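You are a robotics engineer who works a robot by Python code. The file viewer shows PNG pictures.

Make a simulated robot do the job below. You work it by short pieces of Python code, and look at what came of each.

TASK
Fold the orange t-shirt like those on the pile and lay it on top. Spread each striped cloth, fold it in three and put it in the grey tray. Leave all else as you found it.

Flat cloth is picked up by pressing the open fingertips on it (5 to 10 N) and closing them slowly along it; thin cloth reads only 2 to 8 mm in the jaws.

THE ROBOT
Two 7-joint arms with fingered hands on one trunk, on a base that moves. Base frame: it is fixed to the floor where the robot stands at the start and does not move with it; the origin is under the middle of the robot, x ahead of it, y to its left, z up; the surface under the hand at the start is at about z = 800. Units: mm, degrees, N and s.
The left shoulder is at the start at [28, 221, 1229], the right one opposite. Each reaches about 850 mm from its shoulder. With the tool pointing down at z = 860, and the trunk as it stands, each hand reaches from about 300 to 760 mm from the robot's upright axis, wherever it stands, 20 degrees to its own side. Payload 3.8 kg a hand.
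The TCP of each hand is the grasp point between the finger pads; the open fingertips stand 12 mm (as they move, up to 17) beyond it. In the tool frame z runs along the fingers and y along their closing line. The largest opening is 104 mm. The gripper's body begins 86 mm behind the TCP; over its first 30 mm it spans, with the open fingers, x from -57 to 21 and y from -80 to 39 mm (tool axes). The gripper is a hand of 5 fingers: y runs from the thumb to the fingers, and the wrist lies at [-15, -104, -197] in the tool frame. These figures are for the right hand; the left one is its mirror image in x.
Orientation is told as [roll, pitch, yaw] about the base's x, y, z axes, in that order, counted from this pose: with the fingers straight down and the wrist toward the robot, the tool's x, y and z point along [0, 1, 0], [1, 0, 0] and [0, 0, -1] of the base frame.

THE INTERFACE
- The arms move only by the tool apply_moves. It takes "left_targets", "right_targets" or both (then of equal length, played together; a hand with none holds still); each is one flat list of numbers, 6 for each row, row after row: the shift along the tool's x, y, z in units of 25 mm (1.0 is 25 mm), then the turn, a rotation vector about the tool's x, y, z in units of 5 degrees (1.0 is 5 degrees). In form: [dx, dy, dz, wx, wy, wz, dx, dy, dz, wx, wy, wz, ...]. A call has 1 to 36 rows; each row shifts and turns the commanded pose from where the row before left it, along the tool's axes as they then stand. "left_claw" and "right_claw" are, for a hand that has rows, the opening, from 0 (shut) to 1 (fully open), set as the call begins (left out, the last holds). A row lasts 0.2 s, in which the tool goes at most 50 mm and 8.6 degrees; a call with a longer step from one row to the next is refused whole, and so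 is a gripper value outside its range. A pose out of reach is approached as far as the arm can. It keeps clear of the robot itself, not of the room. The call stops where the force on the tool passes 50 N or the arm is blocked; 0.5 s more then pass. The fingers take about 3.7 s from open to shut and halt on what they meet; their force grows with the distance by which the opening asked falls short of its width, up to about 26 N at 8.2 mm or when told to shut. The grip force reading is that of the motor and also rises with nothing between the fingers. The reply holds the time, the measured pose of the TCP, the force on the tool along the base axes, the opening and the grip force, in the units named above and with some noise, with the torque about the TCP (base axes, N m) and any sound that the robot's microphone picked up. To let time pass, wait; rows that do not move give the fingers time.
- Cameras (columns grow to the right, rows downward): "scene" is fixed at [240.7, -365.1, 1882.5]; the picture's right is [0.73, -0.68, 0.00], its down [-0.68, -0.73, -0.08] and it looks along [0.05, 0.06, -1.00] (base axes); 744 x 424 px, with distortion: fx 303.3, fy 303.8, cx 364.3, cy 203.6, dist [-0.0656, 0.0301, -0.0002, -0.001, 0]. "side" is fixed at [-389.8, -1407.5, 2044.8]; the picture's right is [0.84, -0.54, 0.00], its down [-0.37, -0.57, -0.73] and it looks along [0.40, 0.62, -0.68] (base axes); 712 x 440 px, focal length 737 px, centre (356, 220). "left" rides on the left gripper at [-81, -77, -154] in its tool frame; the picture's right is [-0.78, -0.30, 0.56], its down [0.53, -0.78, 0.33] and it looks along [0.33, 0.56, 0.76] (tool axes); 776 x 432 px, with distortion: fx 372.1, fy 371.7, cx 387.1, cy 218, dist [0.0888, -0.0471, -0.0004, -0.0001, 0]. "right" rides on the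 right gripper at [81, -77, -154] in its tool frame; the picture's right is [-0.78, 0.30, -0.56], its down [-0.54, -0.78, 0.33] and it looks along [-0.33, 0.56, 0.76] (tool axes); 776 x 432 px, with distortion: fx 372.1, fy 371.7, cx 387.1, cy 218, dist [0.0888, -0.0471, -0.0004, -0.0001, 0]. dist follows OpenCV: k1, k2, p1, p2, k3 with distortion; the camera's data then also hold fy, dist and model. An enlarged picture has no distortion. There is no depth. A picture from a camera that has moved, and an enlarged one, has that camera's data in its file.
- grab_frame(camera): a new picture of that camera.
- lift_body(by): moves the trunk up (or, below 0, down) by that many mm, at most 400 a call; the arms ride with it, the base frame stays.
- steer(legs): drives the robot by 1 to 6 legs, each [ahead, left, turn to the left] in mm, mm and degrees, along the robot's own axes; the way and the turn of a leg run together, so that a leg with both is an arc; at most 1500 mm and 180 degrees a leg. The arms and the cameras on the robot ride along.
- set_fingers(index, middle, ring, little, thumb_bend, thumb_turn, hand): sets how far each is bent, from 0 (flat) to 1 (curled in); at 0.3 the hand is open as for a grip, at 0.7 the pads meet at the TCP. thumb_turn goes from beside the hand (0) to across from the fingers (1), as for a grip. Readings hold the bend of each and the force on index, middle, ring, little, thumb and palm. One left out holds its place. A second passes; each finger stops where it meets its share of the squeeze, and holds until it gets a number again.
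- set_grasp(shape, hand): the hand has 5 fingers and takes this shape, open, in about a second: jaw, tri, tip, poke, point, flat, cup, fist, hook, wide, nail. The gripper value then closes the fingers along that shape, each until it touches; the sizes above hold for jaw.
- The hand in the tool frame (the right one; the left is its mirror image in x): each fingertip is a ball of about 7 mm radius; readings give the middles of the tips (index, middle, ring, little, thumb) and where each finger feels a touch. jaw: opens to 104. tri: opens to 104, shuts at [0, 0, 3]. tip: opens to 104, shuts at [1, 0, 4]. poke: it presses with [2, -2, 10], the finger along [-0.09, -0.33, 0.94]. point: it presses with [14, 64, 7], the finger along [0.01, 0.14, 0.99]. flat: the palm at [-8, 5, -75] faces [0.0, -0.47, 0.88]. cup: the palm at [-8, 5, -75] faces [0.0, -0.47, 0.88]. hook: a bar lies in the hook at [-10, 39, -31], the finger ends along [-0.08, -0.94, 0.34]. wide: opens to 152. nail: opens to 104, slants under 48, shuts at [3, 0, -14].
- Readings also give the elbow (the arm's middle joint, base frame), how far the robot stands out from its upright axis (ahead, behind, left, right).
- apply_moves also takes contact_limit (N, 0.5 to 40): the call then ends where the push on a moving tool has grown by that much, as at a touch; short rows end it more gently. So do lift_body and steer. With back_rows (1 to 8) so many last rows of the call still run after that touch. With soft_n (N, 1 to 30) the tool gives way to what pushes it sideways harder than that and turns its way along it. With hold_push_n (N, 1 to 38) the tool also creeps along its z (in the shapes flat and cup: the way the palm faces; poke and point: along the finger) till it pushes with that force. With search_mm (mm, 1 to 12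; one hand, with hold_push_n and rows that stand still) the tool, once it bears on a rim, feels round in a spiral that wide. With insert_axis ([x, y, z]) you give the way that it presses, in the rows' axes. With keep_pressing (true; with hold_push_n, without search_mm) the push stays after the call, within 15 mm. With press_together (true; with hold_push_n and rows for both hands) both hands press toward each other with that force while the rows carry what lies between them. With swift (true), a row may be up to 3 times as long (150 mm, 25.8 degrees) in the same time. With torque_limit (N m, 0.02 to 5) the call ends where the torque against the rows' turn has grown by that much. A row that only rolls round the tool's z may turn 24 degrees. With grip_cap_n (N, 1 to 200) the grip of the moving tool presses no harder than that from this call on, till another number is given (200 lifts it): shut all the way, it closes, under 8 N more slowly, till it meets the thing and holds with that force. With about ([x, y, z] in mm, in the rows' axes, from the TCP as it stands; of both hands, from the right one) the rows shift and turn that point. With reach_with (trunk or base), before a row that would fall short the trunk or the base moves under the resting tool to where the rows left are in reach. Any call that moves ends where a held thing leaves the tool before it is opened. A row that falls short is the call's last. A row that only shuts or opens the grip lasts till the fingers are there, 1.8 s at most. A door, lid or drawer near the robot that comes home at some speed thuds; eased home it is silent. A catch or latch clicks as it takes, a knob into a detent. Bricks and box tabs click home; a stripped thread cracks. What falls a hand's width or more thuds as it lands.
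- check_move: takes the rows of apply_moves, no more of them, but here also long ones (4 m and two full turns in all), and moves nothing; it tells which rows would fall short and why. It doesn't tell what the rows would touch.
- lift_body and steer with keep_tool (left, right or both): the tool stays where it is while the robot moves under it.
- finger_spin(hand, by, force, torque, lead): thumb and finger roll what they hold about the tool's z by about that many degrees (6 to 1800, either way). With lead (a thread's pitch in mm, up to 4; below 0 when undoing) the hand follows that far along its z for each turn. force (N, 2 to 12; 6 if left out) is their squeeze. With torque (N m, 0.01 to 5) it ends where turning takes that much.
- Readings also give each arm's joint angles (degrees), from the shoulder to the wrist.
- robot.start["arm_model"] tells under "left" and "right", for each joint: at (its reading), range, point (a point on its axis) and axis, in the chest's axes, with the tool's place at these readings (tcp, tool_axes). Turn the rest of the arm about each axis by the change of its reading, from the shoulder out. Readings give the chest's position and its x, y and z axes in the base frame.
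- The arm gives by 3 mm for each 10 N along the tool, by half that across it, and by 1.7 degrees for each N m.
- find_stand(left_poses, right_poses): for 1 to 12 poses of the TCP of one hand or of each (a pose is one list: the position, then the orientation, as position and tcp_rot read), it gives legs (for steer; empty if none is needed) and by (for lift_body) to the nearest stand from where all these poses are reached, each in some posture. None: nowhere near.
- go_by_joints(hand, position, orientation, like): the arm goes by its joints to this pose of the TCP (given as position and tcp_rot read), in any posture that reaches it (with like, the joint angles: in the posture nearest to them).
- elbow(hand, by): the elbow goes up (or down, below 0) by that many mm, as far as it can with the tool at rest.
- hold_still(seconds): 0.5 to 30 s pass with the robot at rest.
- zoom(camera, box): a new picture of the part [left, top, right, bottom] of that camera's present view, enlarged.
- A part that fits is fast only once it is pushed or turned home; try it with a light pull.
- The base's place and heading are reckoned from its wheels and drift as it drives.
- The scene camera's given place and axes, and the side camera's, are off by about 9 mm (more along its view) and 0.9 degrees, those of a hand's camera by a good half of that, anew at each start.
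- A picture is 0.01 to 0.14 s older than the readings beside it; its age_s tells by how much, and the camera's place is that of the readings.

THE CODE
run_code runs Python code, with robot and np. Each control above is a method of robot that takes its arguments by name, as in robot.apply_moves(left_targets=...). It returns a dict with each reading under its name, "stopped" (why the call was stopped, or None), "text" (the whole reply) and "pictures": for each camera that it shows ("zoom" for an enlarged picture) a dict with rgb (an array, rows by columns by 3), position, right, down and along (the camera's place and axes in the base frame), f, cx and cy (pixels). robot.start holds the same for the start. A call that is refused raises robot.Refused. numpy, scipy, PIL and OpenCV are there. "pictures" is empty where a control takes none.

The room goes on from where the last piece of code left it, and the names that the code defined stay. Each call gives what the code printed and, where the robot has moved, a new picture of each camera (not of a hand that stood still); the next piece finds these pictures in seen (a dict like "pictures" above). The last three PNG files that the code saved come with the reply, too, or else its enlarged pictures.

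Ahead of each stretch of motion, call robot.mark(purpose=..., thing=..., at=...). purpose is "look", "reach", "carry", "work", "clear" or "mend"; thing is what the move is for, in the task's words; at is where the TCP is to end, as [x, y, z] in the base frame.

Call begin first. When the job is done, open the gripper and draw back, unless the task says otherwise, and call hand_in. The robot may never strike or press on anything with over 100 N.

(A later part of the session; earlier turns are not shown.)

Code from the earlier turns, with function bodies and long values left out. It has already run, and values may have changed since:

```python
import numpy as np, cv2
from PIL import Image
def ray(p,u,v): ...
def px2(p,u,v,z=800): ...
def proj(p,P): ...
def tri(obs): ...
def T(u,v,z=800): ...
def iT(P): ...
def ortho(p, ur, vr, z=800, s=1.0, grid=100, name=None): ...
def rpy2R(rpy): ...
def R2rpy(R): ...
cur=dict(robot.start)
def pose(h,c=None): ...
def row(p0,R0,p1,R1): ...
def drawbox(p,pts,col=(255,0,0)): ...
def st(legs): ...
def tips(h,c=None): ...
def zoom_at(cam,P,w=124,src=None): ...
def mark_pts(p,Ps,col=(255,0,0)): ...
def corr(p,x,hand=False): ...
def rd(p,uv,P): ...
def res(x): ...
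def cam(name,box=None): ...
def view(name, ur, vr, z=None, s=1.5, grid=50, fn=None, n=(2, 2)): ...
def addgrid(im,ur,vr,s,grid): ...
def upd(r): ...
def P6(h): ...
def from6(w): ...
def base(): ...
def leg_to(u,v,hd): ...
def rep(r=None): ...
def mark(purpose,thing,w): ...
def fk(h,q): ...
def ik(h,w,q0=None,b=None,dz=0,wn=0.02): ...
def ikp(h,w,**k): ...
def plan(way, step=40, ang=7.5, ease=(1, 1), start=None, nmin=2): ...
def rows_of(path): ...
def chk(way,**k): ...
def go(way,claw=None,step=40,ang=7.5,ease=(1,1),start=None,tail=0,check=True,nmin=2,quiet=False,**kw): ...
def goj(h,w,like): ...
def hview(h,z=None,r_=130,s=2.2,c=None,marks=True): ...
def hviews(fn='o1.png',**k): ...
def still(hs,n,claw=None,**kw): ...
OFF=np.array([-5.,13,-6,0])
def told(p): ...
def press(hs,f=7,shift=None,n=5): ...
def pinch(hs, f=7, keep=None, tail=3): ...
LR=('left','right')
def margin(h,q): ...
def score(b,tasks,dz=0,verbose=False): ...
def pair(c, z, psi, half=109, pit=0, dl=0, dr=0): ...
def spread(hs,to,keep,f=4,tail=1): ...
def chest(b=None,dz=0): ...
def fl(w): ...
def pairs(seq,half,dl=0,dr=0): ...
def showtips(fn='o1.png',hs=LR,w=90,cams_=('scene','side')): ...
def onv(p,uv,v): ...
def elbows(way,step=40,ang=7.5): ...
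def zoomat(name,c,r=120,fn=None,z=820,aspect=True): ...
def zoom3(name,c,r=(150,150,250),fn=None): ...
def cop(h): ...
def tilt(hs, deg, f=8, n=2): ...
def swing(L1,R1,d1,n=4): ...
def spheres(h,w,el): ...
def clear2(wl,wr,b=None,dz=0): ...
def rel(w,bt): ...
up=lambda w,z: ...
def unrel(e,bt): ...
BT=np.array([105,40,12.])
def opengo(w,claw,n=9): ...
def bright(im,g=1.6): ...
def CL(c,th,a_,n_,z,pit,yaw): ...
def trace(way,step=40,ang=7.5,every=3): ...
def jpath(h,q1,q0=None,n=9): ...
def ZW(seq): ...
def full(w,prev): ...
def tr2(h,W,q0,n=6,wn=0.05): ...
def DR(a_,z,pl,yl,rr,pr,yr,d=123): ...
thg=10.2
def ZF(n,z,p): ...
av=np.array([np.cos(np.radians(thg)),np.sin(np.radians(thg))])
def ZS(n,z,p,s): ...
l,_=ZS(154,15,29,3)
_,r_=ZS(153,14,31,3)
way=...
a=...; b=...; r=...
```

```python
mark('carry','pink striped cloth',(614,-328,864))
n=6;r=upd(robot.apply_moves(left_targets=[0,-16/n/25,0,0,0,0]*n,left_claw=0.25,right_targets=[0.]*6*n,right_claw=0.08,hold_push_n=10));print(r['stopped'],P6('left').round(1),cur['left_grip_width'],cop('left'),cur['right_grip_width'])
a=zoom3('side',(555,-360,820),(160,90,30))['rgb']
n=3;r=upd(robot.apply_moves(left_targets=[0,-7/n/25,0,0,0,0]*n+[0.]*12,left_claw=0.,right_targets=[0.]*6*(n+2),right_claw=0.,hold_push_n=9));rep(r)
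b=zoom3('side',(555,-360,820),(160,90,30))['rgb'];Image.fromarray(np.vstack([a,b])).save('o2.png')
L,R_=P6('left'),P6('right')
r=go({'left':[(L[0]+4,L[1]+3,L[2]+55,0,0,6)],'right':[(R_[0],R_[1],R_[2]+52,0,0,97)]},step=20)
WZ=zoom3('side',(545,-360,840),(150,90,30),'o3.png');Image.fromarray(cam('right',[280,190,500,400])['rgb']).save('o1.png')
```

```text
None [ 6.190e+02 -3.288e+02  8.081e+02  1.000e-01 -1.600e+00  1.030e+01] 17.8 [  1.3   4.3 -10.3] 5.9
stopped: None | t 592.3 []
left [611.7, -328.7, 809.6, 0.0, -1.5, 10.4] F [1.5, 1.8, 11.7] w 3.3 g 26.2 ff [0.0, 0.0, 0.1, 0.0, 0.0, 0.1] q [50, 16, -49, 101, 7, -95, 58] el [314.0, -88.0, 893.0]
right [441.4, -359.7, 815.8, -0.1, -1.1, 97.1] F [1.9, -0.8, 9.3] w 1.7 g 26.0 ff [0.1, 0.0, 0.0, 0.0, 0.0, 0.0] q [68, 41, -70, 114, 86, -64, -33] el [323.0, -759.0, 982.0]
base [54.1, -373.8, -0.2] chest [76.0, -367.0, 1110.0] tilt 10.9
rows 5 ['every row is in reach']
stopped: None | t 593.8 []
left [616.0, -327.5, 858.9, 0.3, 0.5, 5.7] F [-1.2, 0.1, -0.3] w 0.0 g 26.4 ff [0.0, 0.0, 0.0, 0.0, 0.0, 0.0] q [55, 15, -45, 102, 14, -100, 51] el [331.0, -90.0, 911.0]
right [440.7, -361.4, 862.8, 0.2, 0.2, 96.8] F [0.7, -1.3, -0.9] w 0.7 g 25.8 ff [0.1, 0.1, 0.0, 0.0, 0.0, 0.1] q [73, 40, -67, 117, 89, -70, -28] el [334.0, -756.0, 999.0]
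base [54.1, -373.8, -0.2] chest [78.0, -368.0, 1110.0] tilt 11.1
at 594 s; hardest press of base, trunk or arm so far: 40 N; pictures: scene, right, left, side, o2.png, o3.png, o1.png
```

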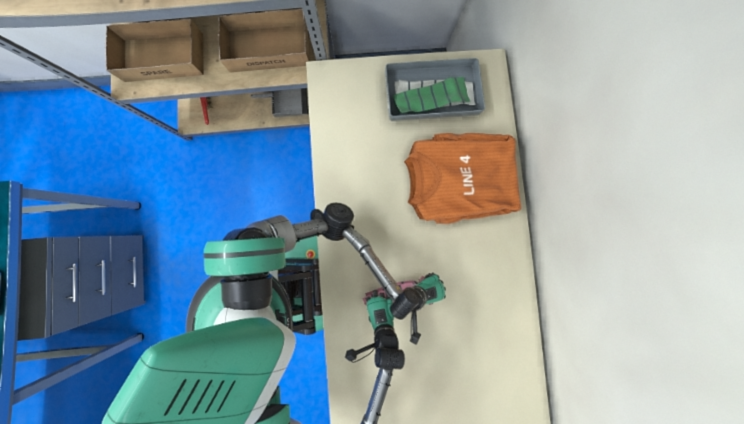

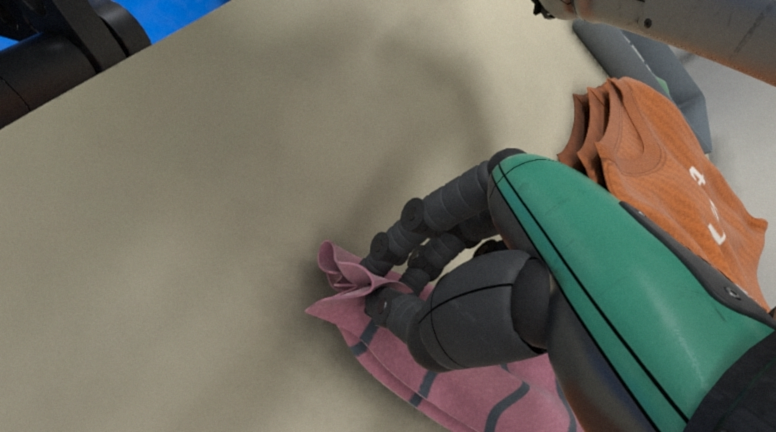

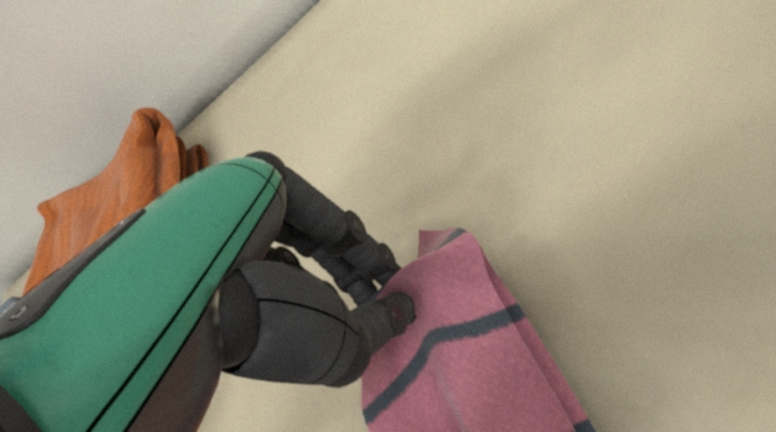

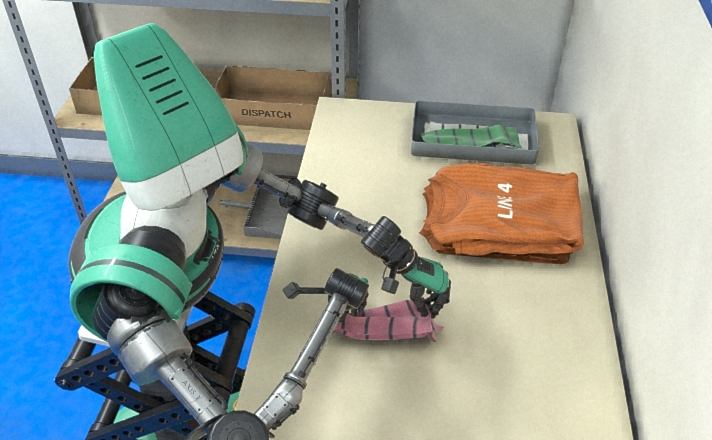

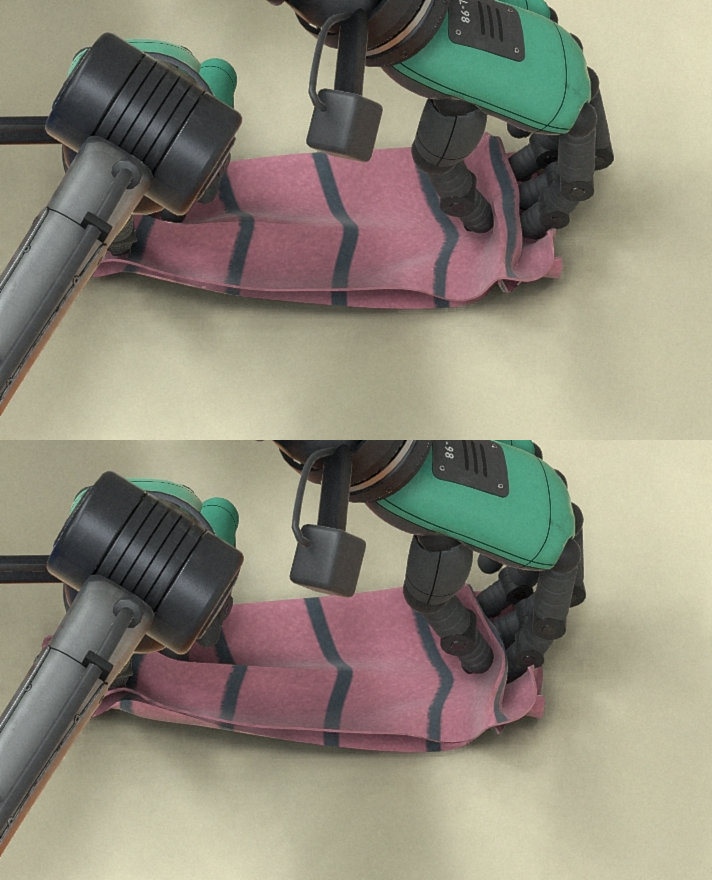

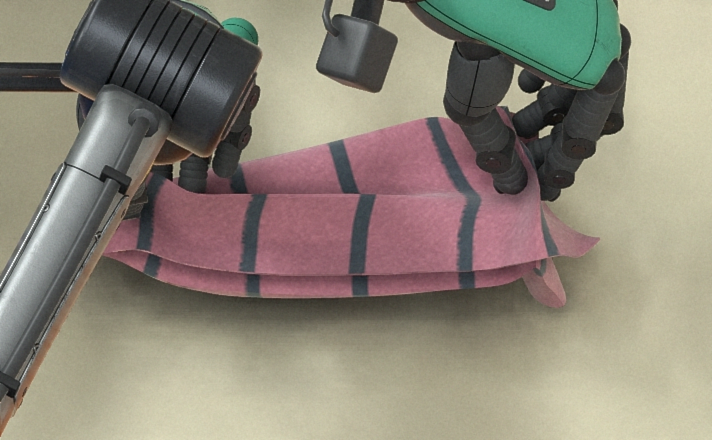

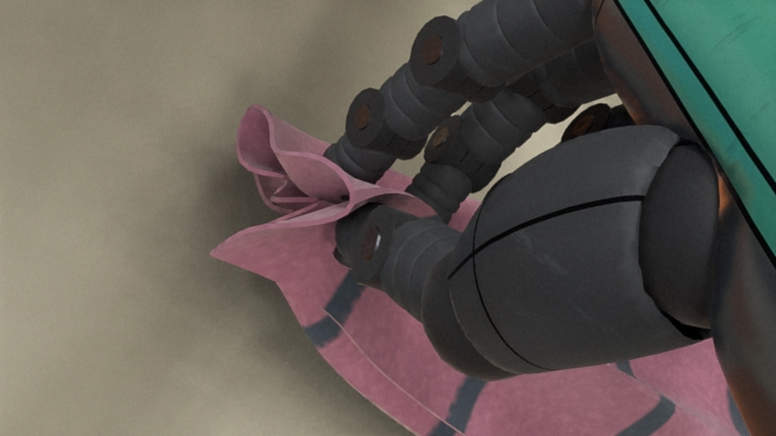

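```python
TL=(778,359,822,0,0,-3);TR=(603,366,824,0,-8,85)
mark('carry','pink striped cloth',(766,352,828))
L,R_=P6('left'),P6('right')
wl=rel(up(TL,942),BT);wr=rel(up(TR,946),BT);print(np.round(wl),np.round(wr))
way={'left':[(L[0]+30,L[1]+26,915,0,0,-2),wl],'right':[(R_[0]+30,R_[1]+44,920,0,-3,89),wr]}
pp=plan(way,35);print(np.linalg.norm(pp['left'][:,:3]-pp['right'][:,:3],axis=1).round())
r=go(way,step=35)
print('left elbow at tray',unrel(iT(cur['left_elbow']),BT).round(),'right',unrel(iT(cur['right_elbow']),BT).round(),leg_to(*BT))
WZ=zoom3('side',(690,-180,900),(150,120,40),'o3.png')
```

```text
[ 779. -204.  942.    0.    0.  -15.] [ 610. -160.  946.    0.   -8.   73.]
[179. 178. 178. 177. 176. 175. 174. 174. 174. 174. 175. 175.]
rows 11 ['every row is in reach']
stopped: None | t 596.7 []
left [777.9, -202.5, 941.8, 0.1, 0.0, -14.9] F [-0.7, 0.8, -0.4] w 0.0 g 26.1 ff [0.1, 0.0, 0.0, 0.0, 0.0, 0.0] q [78, 16, -31, 61, 37, -80, 4] el [388.0, -79.0, 1013.0]
right [610.0, -159.7, 945.4, 0.1, -7.8, 72.9] F [0.3, -1.2, -0.5] w 0.0 g 25.7 ff [0.0, 0.0, 0.1, 0.1, 0.0, 0.0] q [89, -2, -68, 64, 79, -61, -14] el [404.0, -554.0, 1055.0]
base [54.1, -373.8, -0.2] chest [78.0, -367.0, 1110.0] tilt 11.1
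left elbow at tray [ 369.  399. 1013.] right [ 485.  -62. 1055.] [93.54441924065173, 407.12999725506876, 12.15552587132801]
at 597 s; hardest press of base, trunk or arm so far: 40 N; pictures: scene, right, left, side, o3.png
```

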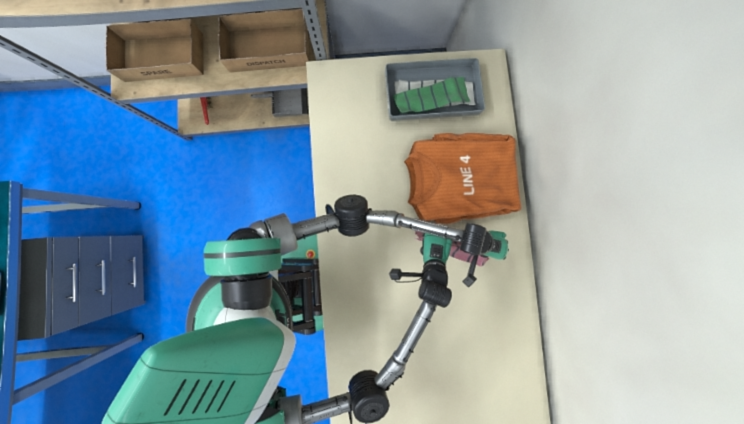

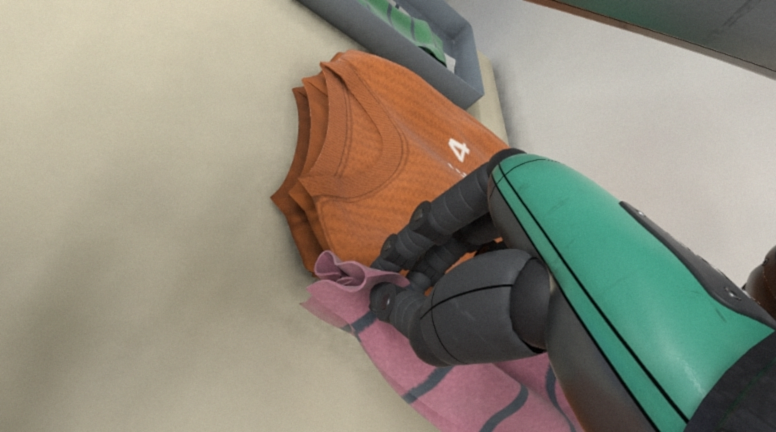

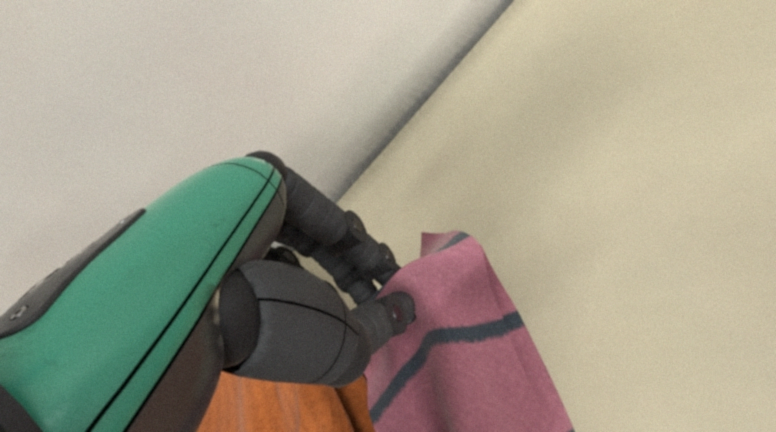

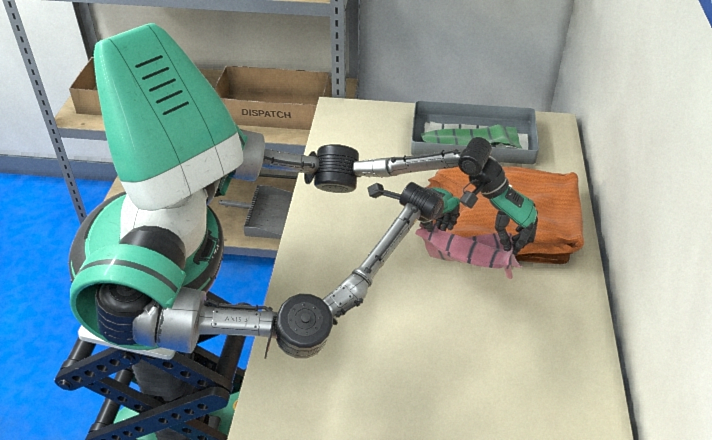

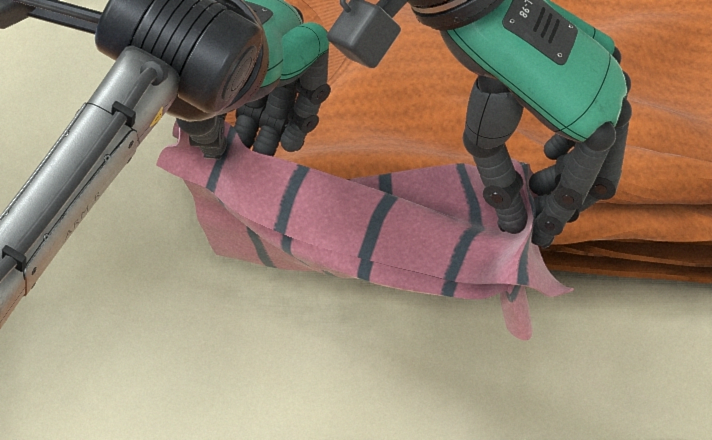

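```python
SZ=told(zoom3('side',(650,-180,890),(100,70,50)));Image.fromarray(bright(SZ['rgb'],1.2)).save('o1.png')
RC=cam('right',[270,220,500,432]);Image.fromarray(bright(RC['rgb'],1.2)).save('o2.png')
SC=told(zoom3('scene',(690,-180,900),(120,70,30)));Image.fromarray(bright(SC['rgb'],1.2)).save('o3.png')
```

```text
at 598 s; hardest press of base, trunk or arm so far: 40 N; pictures: o1.png, o2.png, o3.png
```

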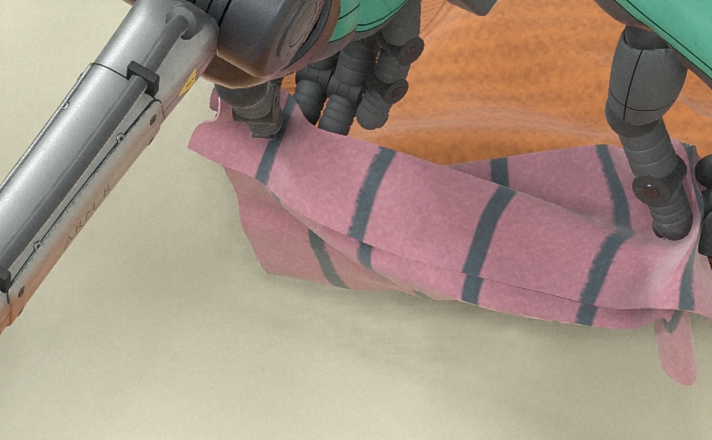

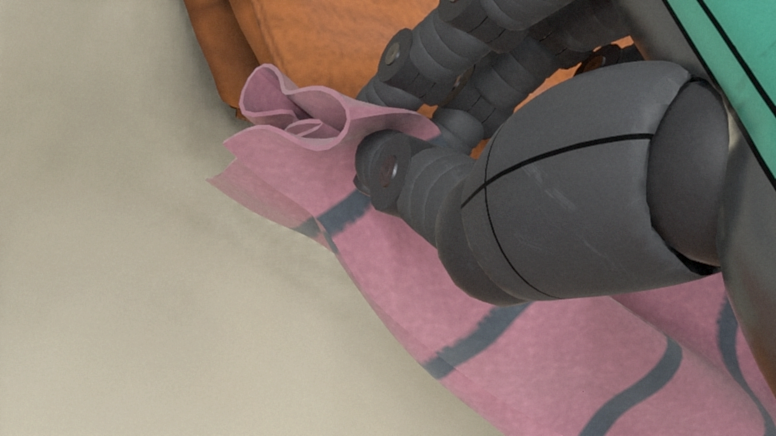

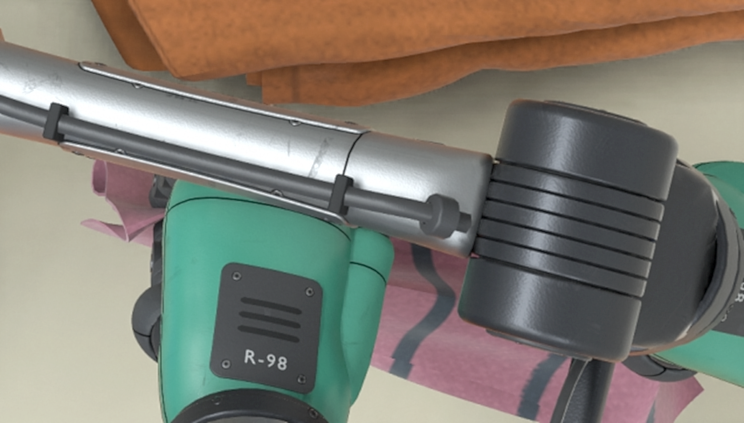

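```python
W2=dict(SZ);W2['position']=SZ['position']+T(7,3,3)
print(proj(W2,tips('right')).round().tolist(),proj(W2,tips('left')).round().tolist())
for nm,a_,b_ in [('hanging corner',(268,272),(207,180)),('top flap corner',(189,147),(224,143)),('left fold',(215,92),(265,66))]:
    X,e=tri([(W2,*a_),(RC,*b_)]);print(nm,iT(X).round(),np.round(e,1))
print([onv(SZ,(680,384),v).round().tolist() for v in (-250,-235,-220)])
```

```text
[[250.0, 91.0], [288.0, 106.0], [318.0, 120.0], [358.0, 109.0], [250.0, 110.0]] [[686.0, 239.0], [682.0, 209.0], [685.0, 172.0], [702.0, 125.0], [649.0, 221.0]]
hanging corner [ 621. -126.  809.] [2.5 2.5]
top flap corner [ 582. -152.  907.] [2.2 2.2]
left fold [ 590. -129.  915.] [4.6 4.6]
[[781.0, -250.0, 888.0], [783.0, -235.0, 872.0], [786.0, -220.0, 856.0]]
at 598 s; hardest press of base, trunk or arm so far: 40 N; pictures: none, as the robot has not moved
```

```python
L,R_=P6('left'),P6('right')
way={'left':[(L[0]-4,L[1]+12,1006,0,-4,L[5]+2)],'right':[(R_[0]-4,R_[1]+12,1010,0,-12,R_[5])]}
r=go(way,step=30)
print('left elbow at tray',unrel(iT(cur['left_elbow']),BT).round(),'right',unrel(iT(cur['right_elbow']),BT).round(),leg_to(*BT))
SZ=told(zoom3('side',(690,-170,950),(140,80,60)));Image.fromarray(bright(SZ['rgb'],1.2)).save('o1.png')
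```

```text
rows 5 ['every row is in reach']
stopped: None | t 599.1 []
left [774.2, -190.2, 1005.5, -0.3, -4.0, -13.1] F [-0.8, 1.2, -0.3] w 0.0 g 26.1 ff [0.1, 0.0, 0.1, 0.1, 0.1, 0.0] q [81, 19, -30, 66, 38, -83, 7] el [389.0, -65.0, 1032.0]
right [606.4, -148.1, 1009.1, 0.0, -11.8, 72.8] F [0.2, -1.2, -0.8] w 0.0 g 26.5 ff [0.1, 0.0, 0.1, 0.0, 0.0, 0.0] q [96, -1, -67, 65, 84, -60, -12] el [407.0, -554.0, 1088.0]
base [54.1, -373.8, -0.2] chest [78.0, -367.0, 1111.0] tilt 11.0
left elbow at tray [ 368.  413. 1032.] right [ 488.  -62. 1088.] [93.54441924065173, 407.12999725506876, 12.15552587132801]
at 599 s; hardest press of base, trunk or arm so far: 40 N; pictures: scene, right, left, side, o1.png
```

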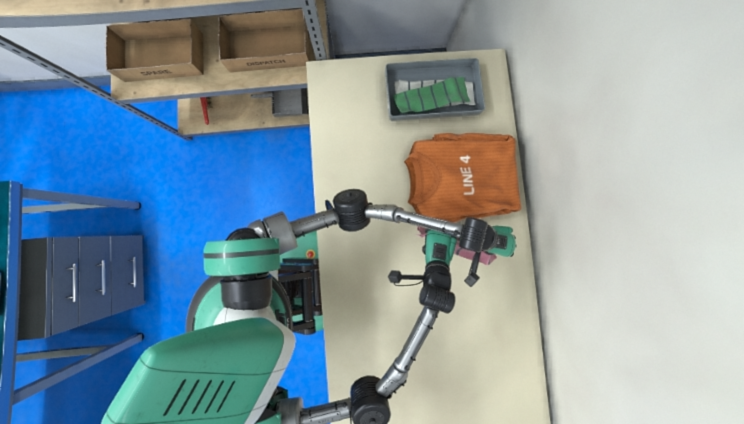

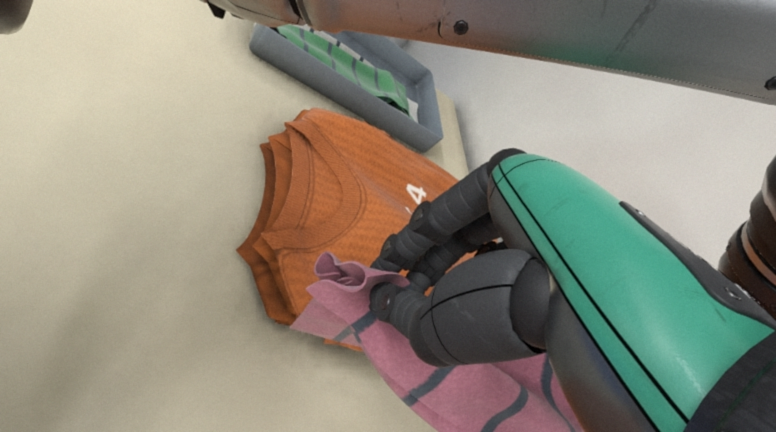

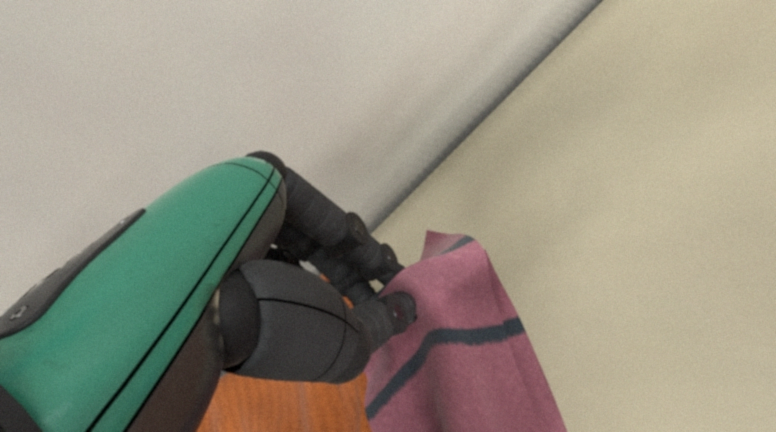

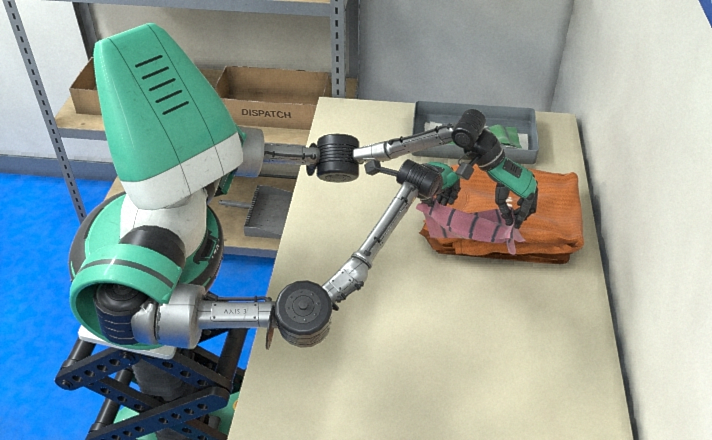

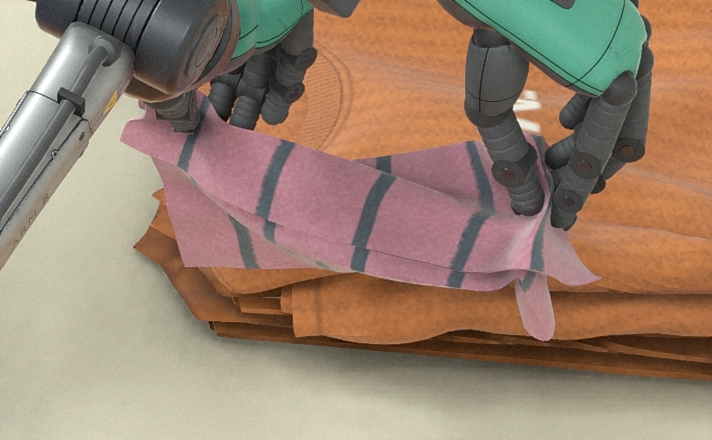

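```python
zb=[onv(SZ,(184,266),v)[2] for v in (-165,-150,-135)];print(np.round(zb))
if zb[1]>885:
    r=upd(robot.steer(legs=[leg_to(*BT)]));rep(r)
    OFF[:3]=[-8,17,-6]
    a=ortho(cam('left'),(540,920),(200,520),815,2,grid=20);b=ortho(cam('right'),(500,880),(200,520),815,2,grid=20);Image.fromarray(bright(np.hstack([a,b]))).save('o1.png')
    SZ=told(zoom3('side',(700,370,920),(170,100,90)));Image.fromarray(bright(SZ['rgb'],1.2)).save('o3.png')
    Image.fromarray(bright(zoom3('scene',(690,370,930),(140,70,50))['rgb'],1.2)).save('o2.png')
```

```text
[909. 895. 880.]
stopped: None | t 602.5 []
left [768.5, 364.2, 1005.5, -0.2, -4.0, -0.8] F [-1.0, 1.2, -0.1] w 0.0 g 25.7 ff [0.0, 0.0, 0.0, 0.1, 0.1, 0.0] q [81, 19, -30, 66, 38, -83, 7] el [365.0, 404.0, 1032.0]
right [595.5, 369.9, 1009.4, 0.0, -12.0, 85.2] F [0.5, -1.5, -0.6] w 0.0 g 25.9 ff [0.1, 0.0, 0.0, 0.0, 0.0, 0.0] q [96, -1, -67, 65, 84, -60, -11] el [488.0, -70.0, 1087.0]
base [103.2, 37.9, 12.2] chest [126.0, 42.0, 1111.0] tilt 11.0
at 603 s; hardest press of base, trunk or arm so far: 40 N; pictures: scene, right, left, side, o1.png, o3.png, o2.png
```

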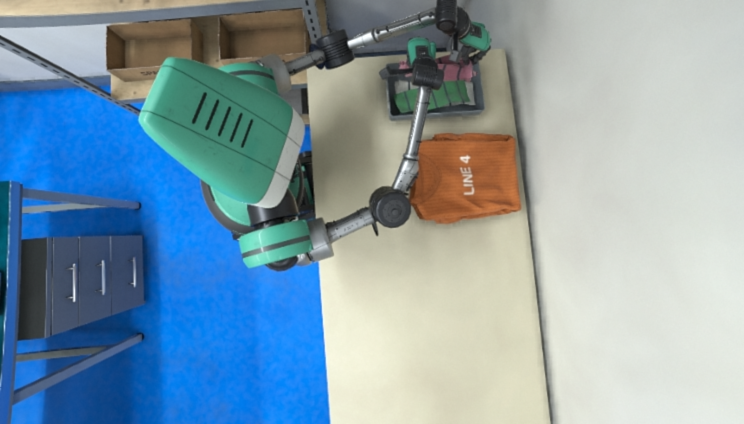

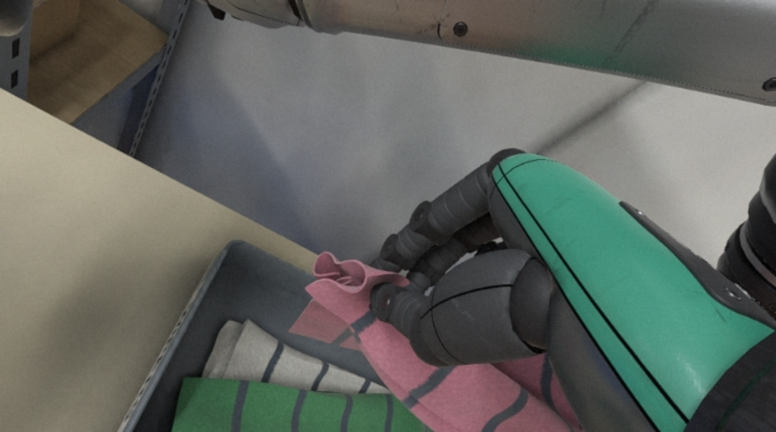

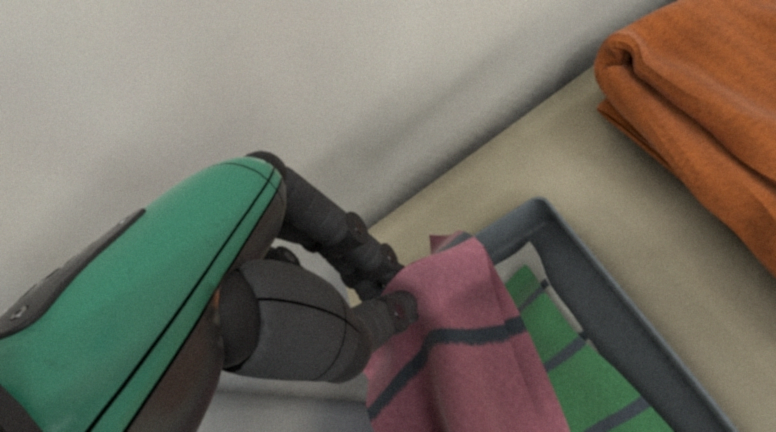

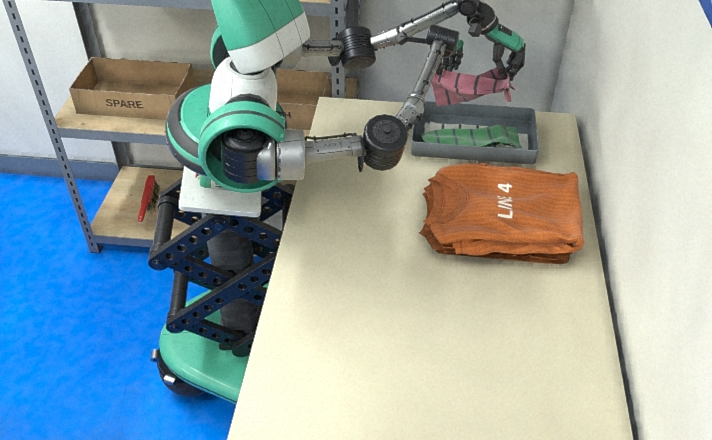

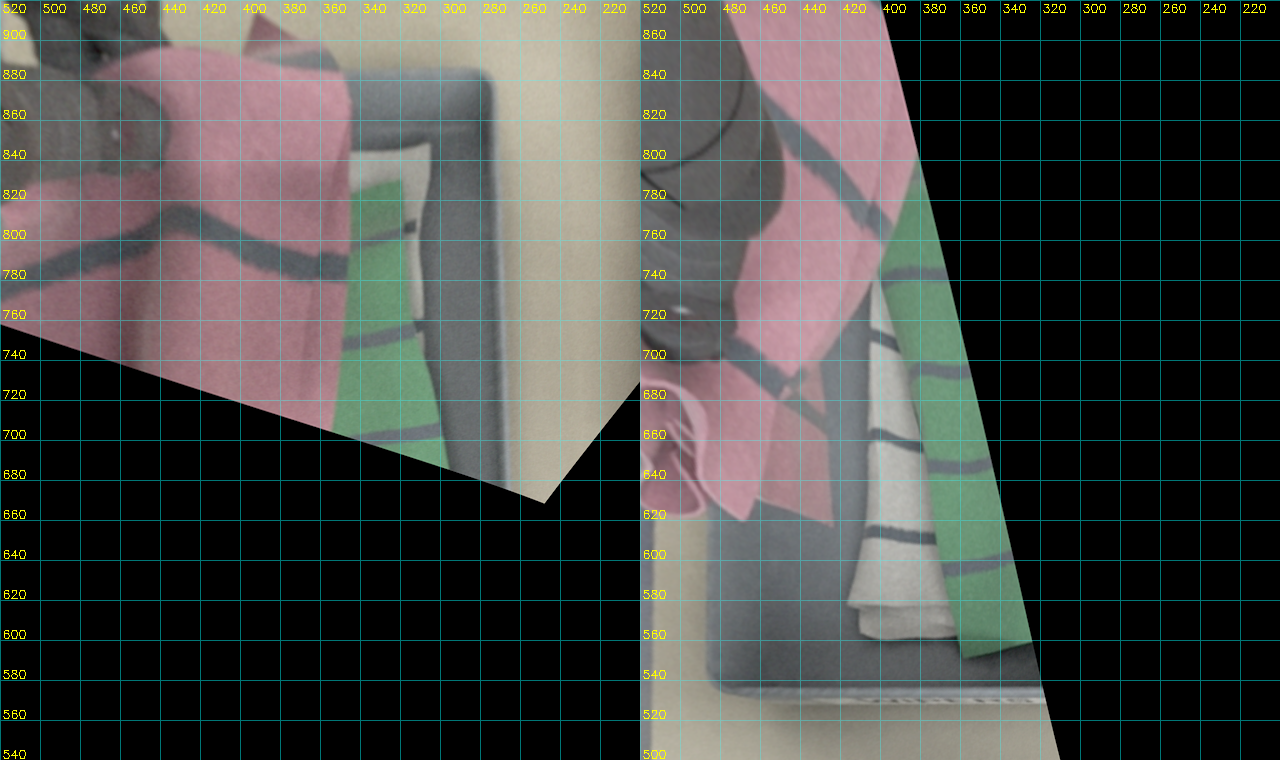

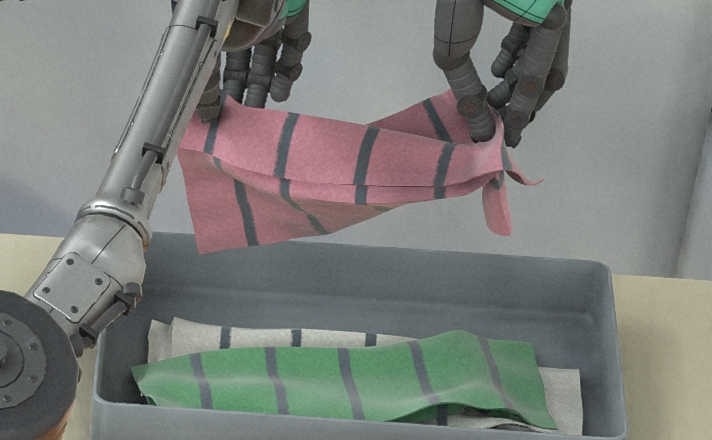

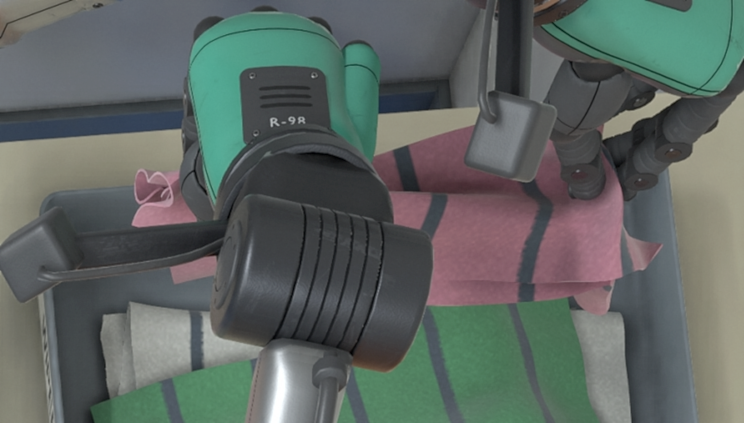

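```python
SC=told(zoom3('scene',(690,370,930),(140,70,50)))
for nm,a_,b_ in [('hanging corner',(199,254),(174,282)),('far low flap',(505,235),(605,312)),('far top flap',(541,181),(662,243)),('green near-left',(132,367),(92,408))]:
    X,e=tri([(SZ,*a_),(SC,*b_)]);print(nm,iT(X).round(),np.round(e,1))
print(proj(SZ,tips('left')).round().tolist(),proj(SC,tips('left')).round().tolist())
seqL=[(775,385,965,0,-3,-3),(778,395,935,0,-2,-4),(777,388,900,0,-1,-4),(774,370,866,0,-1,-2),(768,355,842,0,-1,0),(764,352,830,0,-1,0)]
seqR=[(601,402,968,0,-14,85),(604,418,938,0,-16,85),(603,402,906,0,-16,85),(600,375,872,0,-12,86),(594,355,848,0,-7,87),(590,350,838,0,-4,87)]
way={'left':seqL,'right':seqR};print([round(float(np.linalg.norm(np.array(a[:3])-b[:3]))) for a,b in zip(seqL,seqR)])
chk(way,step=20);trace(way,step=20,every=2)
```

```text
hanging corner [600. 386. 879.] [0.1 0.1]
far low flap [787. 316. 956.] [0.8 0.8]
far top flap [805. 333. 985.] [0.4 0.4]
green near-left [562. 354. 808.] [0.4 0.4]
[[497.0, 135.0], [489.0, 120.0], [484.0, 99.0], [488.0, 68.0], [474.0, 129.0]] [[606.0, 179.0], [594.0, 147.0], [585.0, 103.0], [594.0, 52.0], [577.0, 175.0]]
[175, 176, 175, 174, 174, 174]
rows 13 ['every row is in reach']
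left [769, 367, 1001, 0, -4, -1] [81, 20, -31, 65, 39, -82, 6] [365, 406, 1031] 0
left [774, 380, 976, 0, -3, -3] [80, 20, -31, 62, 41, -79, 3] [361, 409, 1026] 0
left [778, 393, 945, 0, -2, -4] [78, 21, -32, 58, 42, -76, -1] [359, 410, 1020] 0
left [777, 390, 907, 0, -1, -4] [76, 20, -33, 58, 42, -73, -1] [356, 407, 1007] 0
left [775, 376, 876, 0, -1, -3] [72, 20, -34, 60, 40, -70, 2] [350, 404, 989] 0
left [770, 358, 848, 0, -1, 0] [68, 20, -36, 64, 37, -69, 8] [342, 401, 971] 0
left [764, 352, 830, 0, -1, 0] [66, 20, -37, 66, 36, -68, 10] [335, 402, 961] 0
right [596, 374, 1005, 0, -12, 85] [95, -2, -68, 64, 84, -59, -12] [488, -67, 1087] 0
right [600, 395, 979, 0, -13, 85] [94, -5, -71, 59, 85, -54, -14] [482, -53, 1080] 0
right [604, 416, 947, 0, -16, 85] [92, -8, -74, 54, 88, -48, -18] [474, -39, 1069] 0
right [603, 407, 913, 0, -16, 85] [89, -5, -77, 57, 87, -44, -19] [478, -52, 1052] 0
right [601, 384, 882, 0, -14, 86] [87, -1, -79, 61, 86, -44, -18] [482, -70, 1039] 0
right [596, 359, 854, 0, -8, 87] [86, 1, -80, 64, 85, -48, -18] [483, -80, 1032] 0
right [590, 350, 838, 0, -4, 87] [85, 0, -81, 63, 83, -51, -17] [482, -76, 1030] 0
at 603 s; hardest press of base, trunk or arm so far: 40 N; pictures: scene, side, 1555_zoom.png
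```

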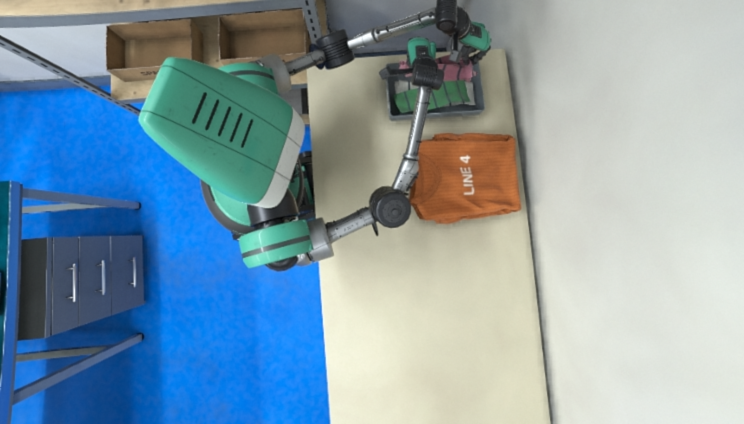

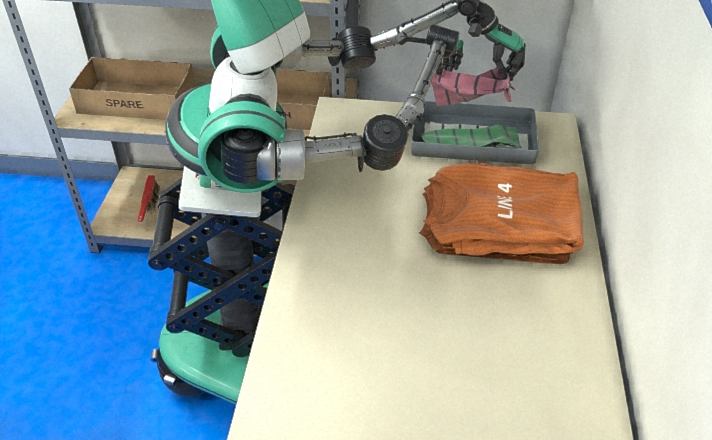

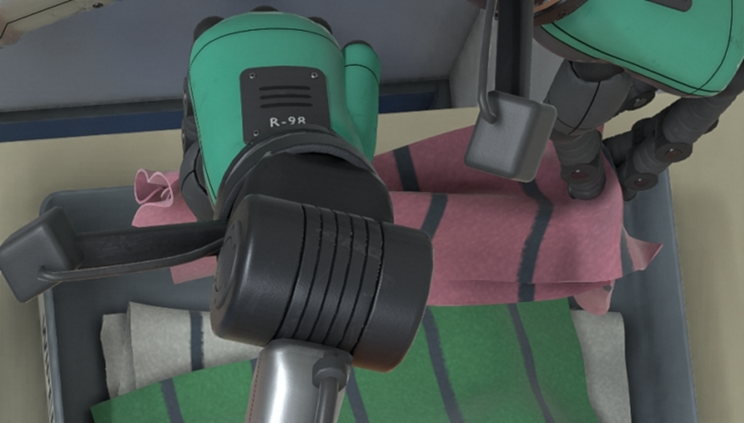

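```python
seqL=[(780,383,968,0,-3,-3),(790,392,935,0,-2,-4),(792,384,902,0,-2,-4),(788,368,870,0,-2,-2)]
seqR=[(606,399,972,0,-14,85),(617,414,938,0,-16,85),(619,400,906,0,-16,85),(614,374,876,0,-13,86)]
mark('carry','pink striped cloth',(763,352,828))
r=go({'left':seqL,'right':seqR},step=20,ease=(1,0))
SZ=told(zoom3('side',(700,360,850),(170,90,50)));Image.fromarray(bright(SZ['rgb'],1.3)).save('o1.png')
Image.fromarray(bright(cam('right',[240,160,500,432])['rgb'])).save('o2.png')
Image.fromarray(bright(zoom3('scene',(690,370,850),(140,70,30))['rgb'],1.3)).save('o3.png')
```

```text
rows 10 ['every row is in reach']
stopped: None | t 605.4 []
left [787.5, 367.8, 870.2, 0.2, -2.1, -1.9] F [-1.3, 1.1, 0.0] w 0.0 g 25.8 ff [0.1, 0.0, 0.1, 0.0, 0.1, 0.0] q [72, 17, -32, 57, 36, -68, 2] el [356.0, 391.0, 987.0]
right [614.2, 373.8, 875.8, -0.1, -13.2, 85.8] F [1.1, -1.7, -0.8] w 0.0 g 26.0 ff [0.0, 0.0, 0.0, 0.0, 0.0, 0.0] q [92, 0, -87, 60, 98, -40, -22] el [487.0, -76.0, 1061.0]
base [103.2, 37.8, 12.2] chest [126.0, 42.0, 1111.0] tilt 11.0
at 606 s; hardest press of base, trunk or arm so far: 40 N; pictures: scene, right, left, side, o1.png, o2.png, o3.png
```

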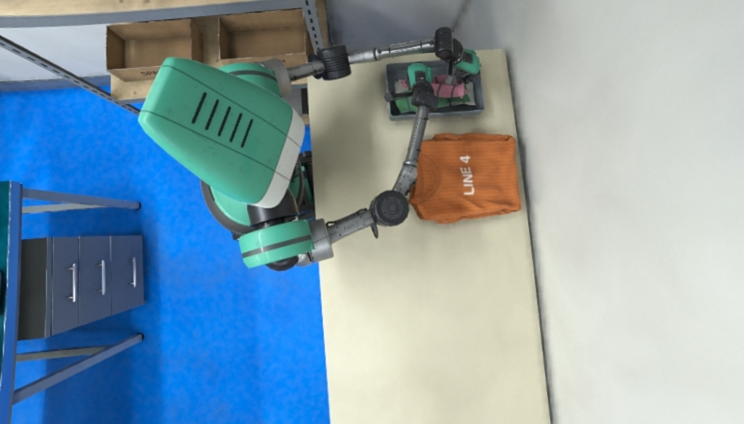

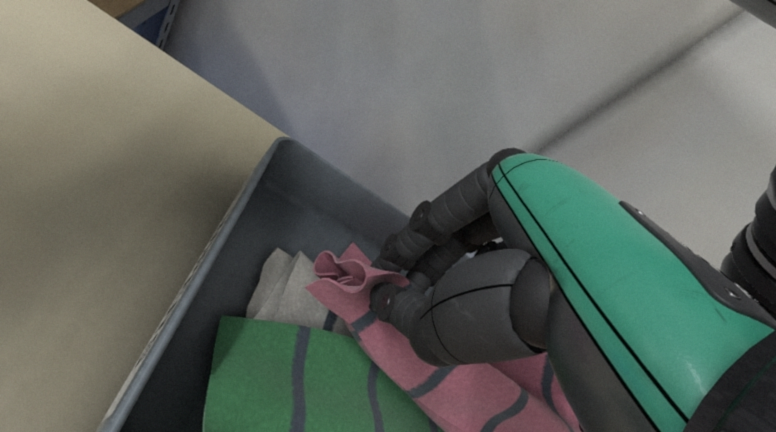

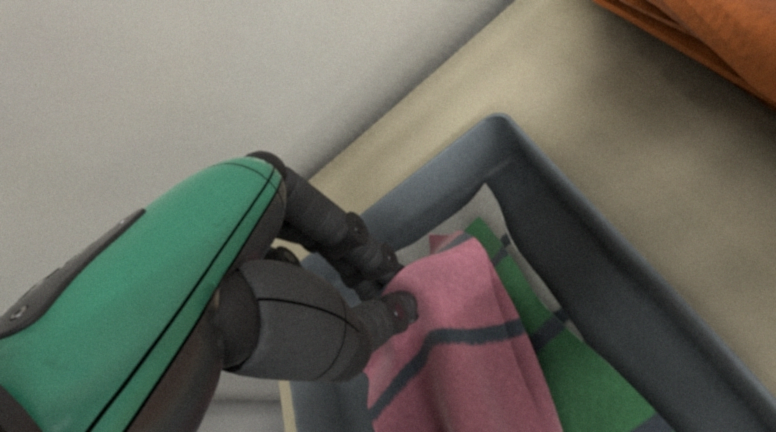

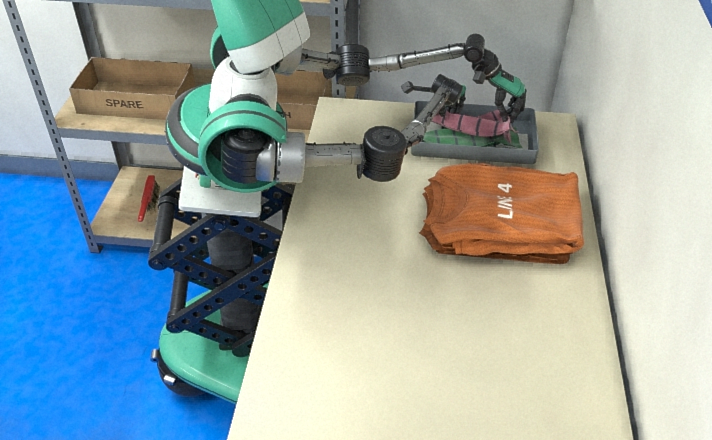

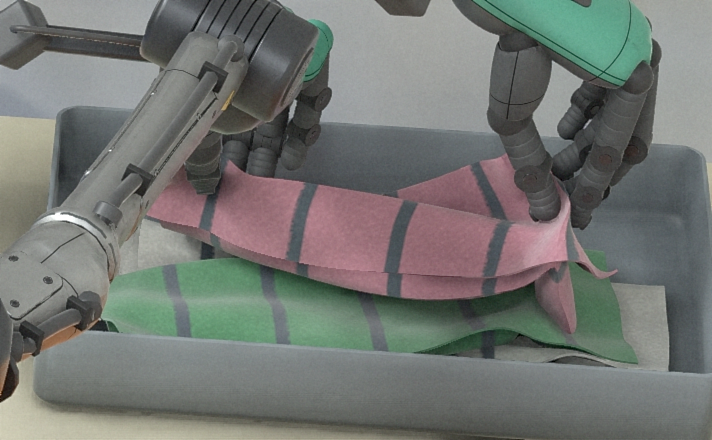

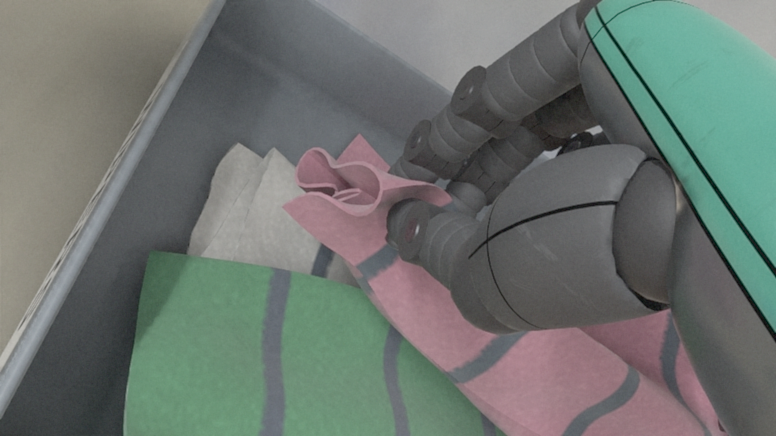

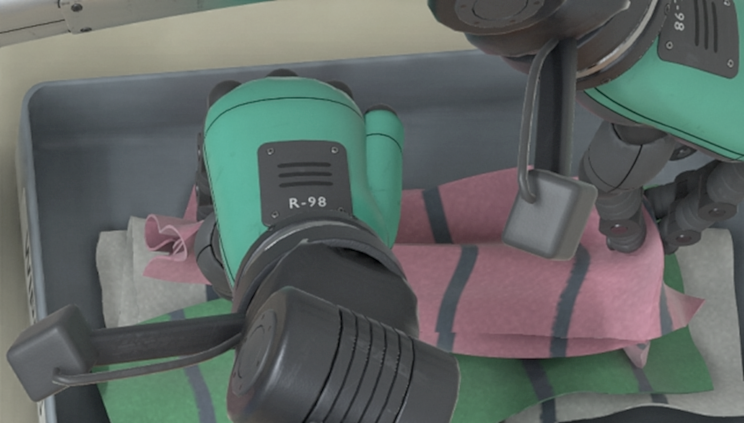

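```python
seqL=[(776,358,850,0,-2,0),(762,351,833,0,-1,1)]
seqR=[(603,358,856,0,-9,87),(589,346,840,0,-3,88)]
r=go({'left':seqL,'right':seqR},step=14,ease=(0,1),tail=1)
SZ=told(zoom3('side',(700,350,830),(170,90,40)));Image.fromarray(bright(SZ['rgb'],1.3)).save('o1.png')
Image.fromarray(bright(np.hstack([cam('right',[260,160,480,400])['rgb'],cam('left',[300,130,560,400])['rgb']]))).save('o2.png')
Image.fromarray(bright(zoom3('scene',(690,360,830),(140,70,30))['rgb'],1.3)).save('o3.png')
```

```text
rows 5 ['every row is in reach']
stopped: None | t 607.2 []
left [761.5, 351.3, 832.7, -0.2, -0.9, 0.7] F [-0.5, 0.6, 0.5] w 0.0 g 26.0 ff [0.0, 0.0, 0.0, 0.1, 0.0, 0.0] q [64, 19, -33, 67, 33, -70, 10] el [334.0, 396.0, 955.0]
right [588.7, 346.1, 840.4, -0.1, -2.8, 88.2] F [0.9, -1.2, 0.1] w 0.0 g 26.2 ff [0.1, 0.1, 0.0, 0.0, 0.1, 0.1] q [93, 0, -92, 63, 95, -46, -18] el [488.0, -76.0, 1065.0]
base [103.2, 37.8, 12.2] chest [126.0, 42.0, 1111.0] tilt 11.0
at 607 s; hardest press of base, trunk or arm so far: 40 N; pictures: scene, right, left, side, o1.png, o2.png, o3.png
```

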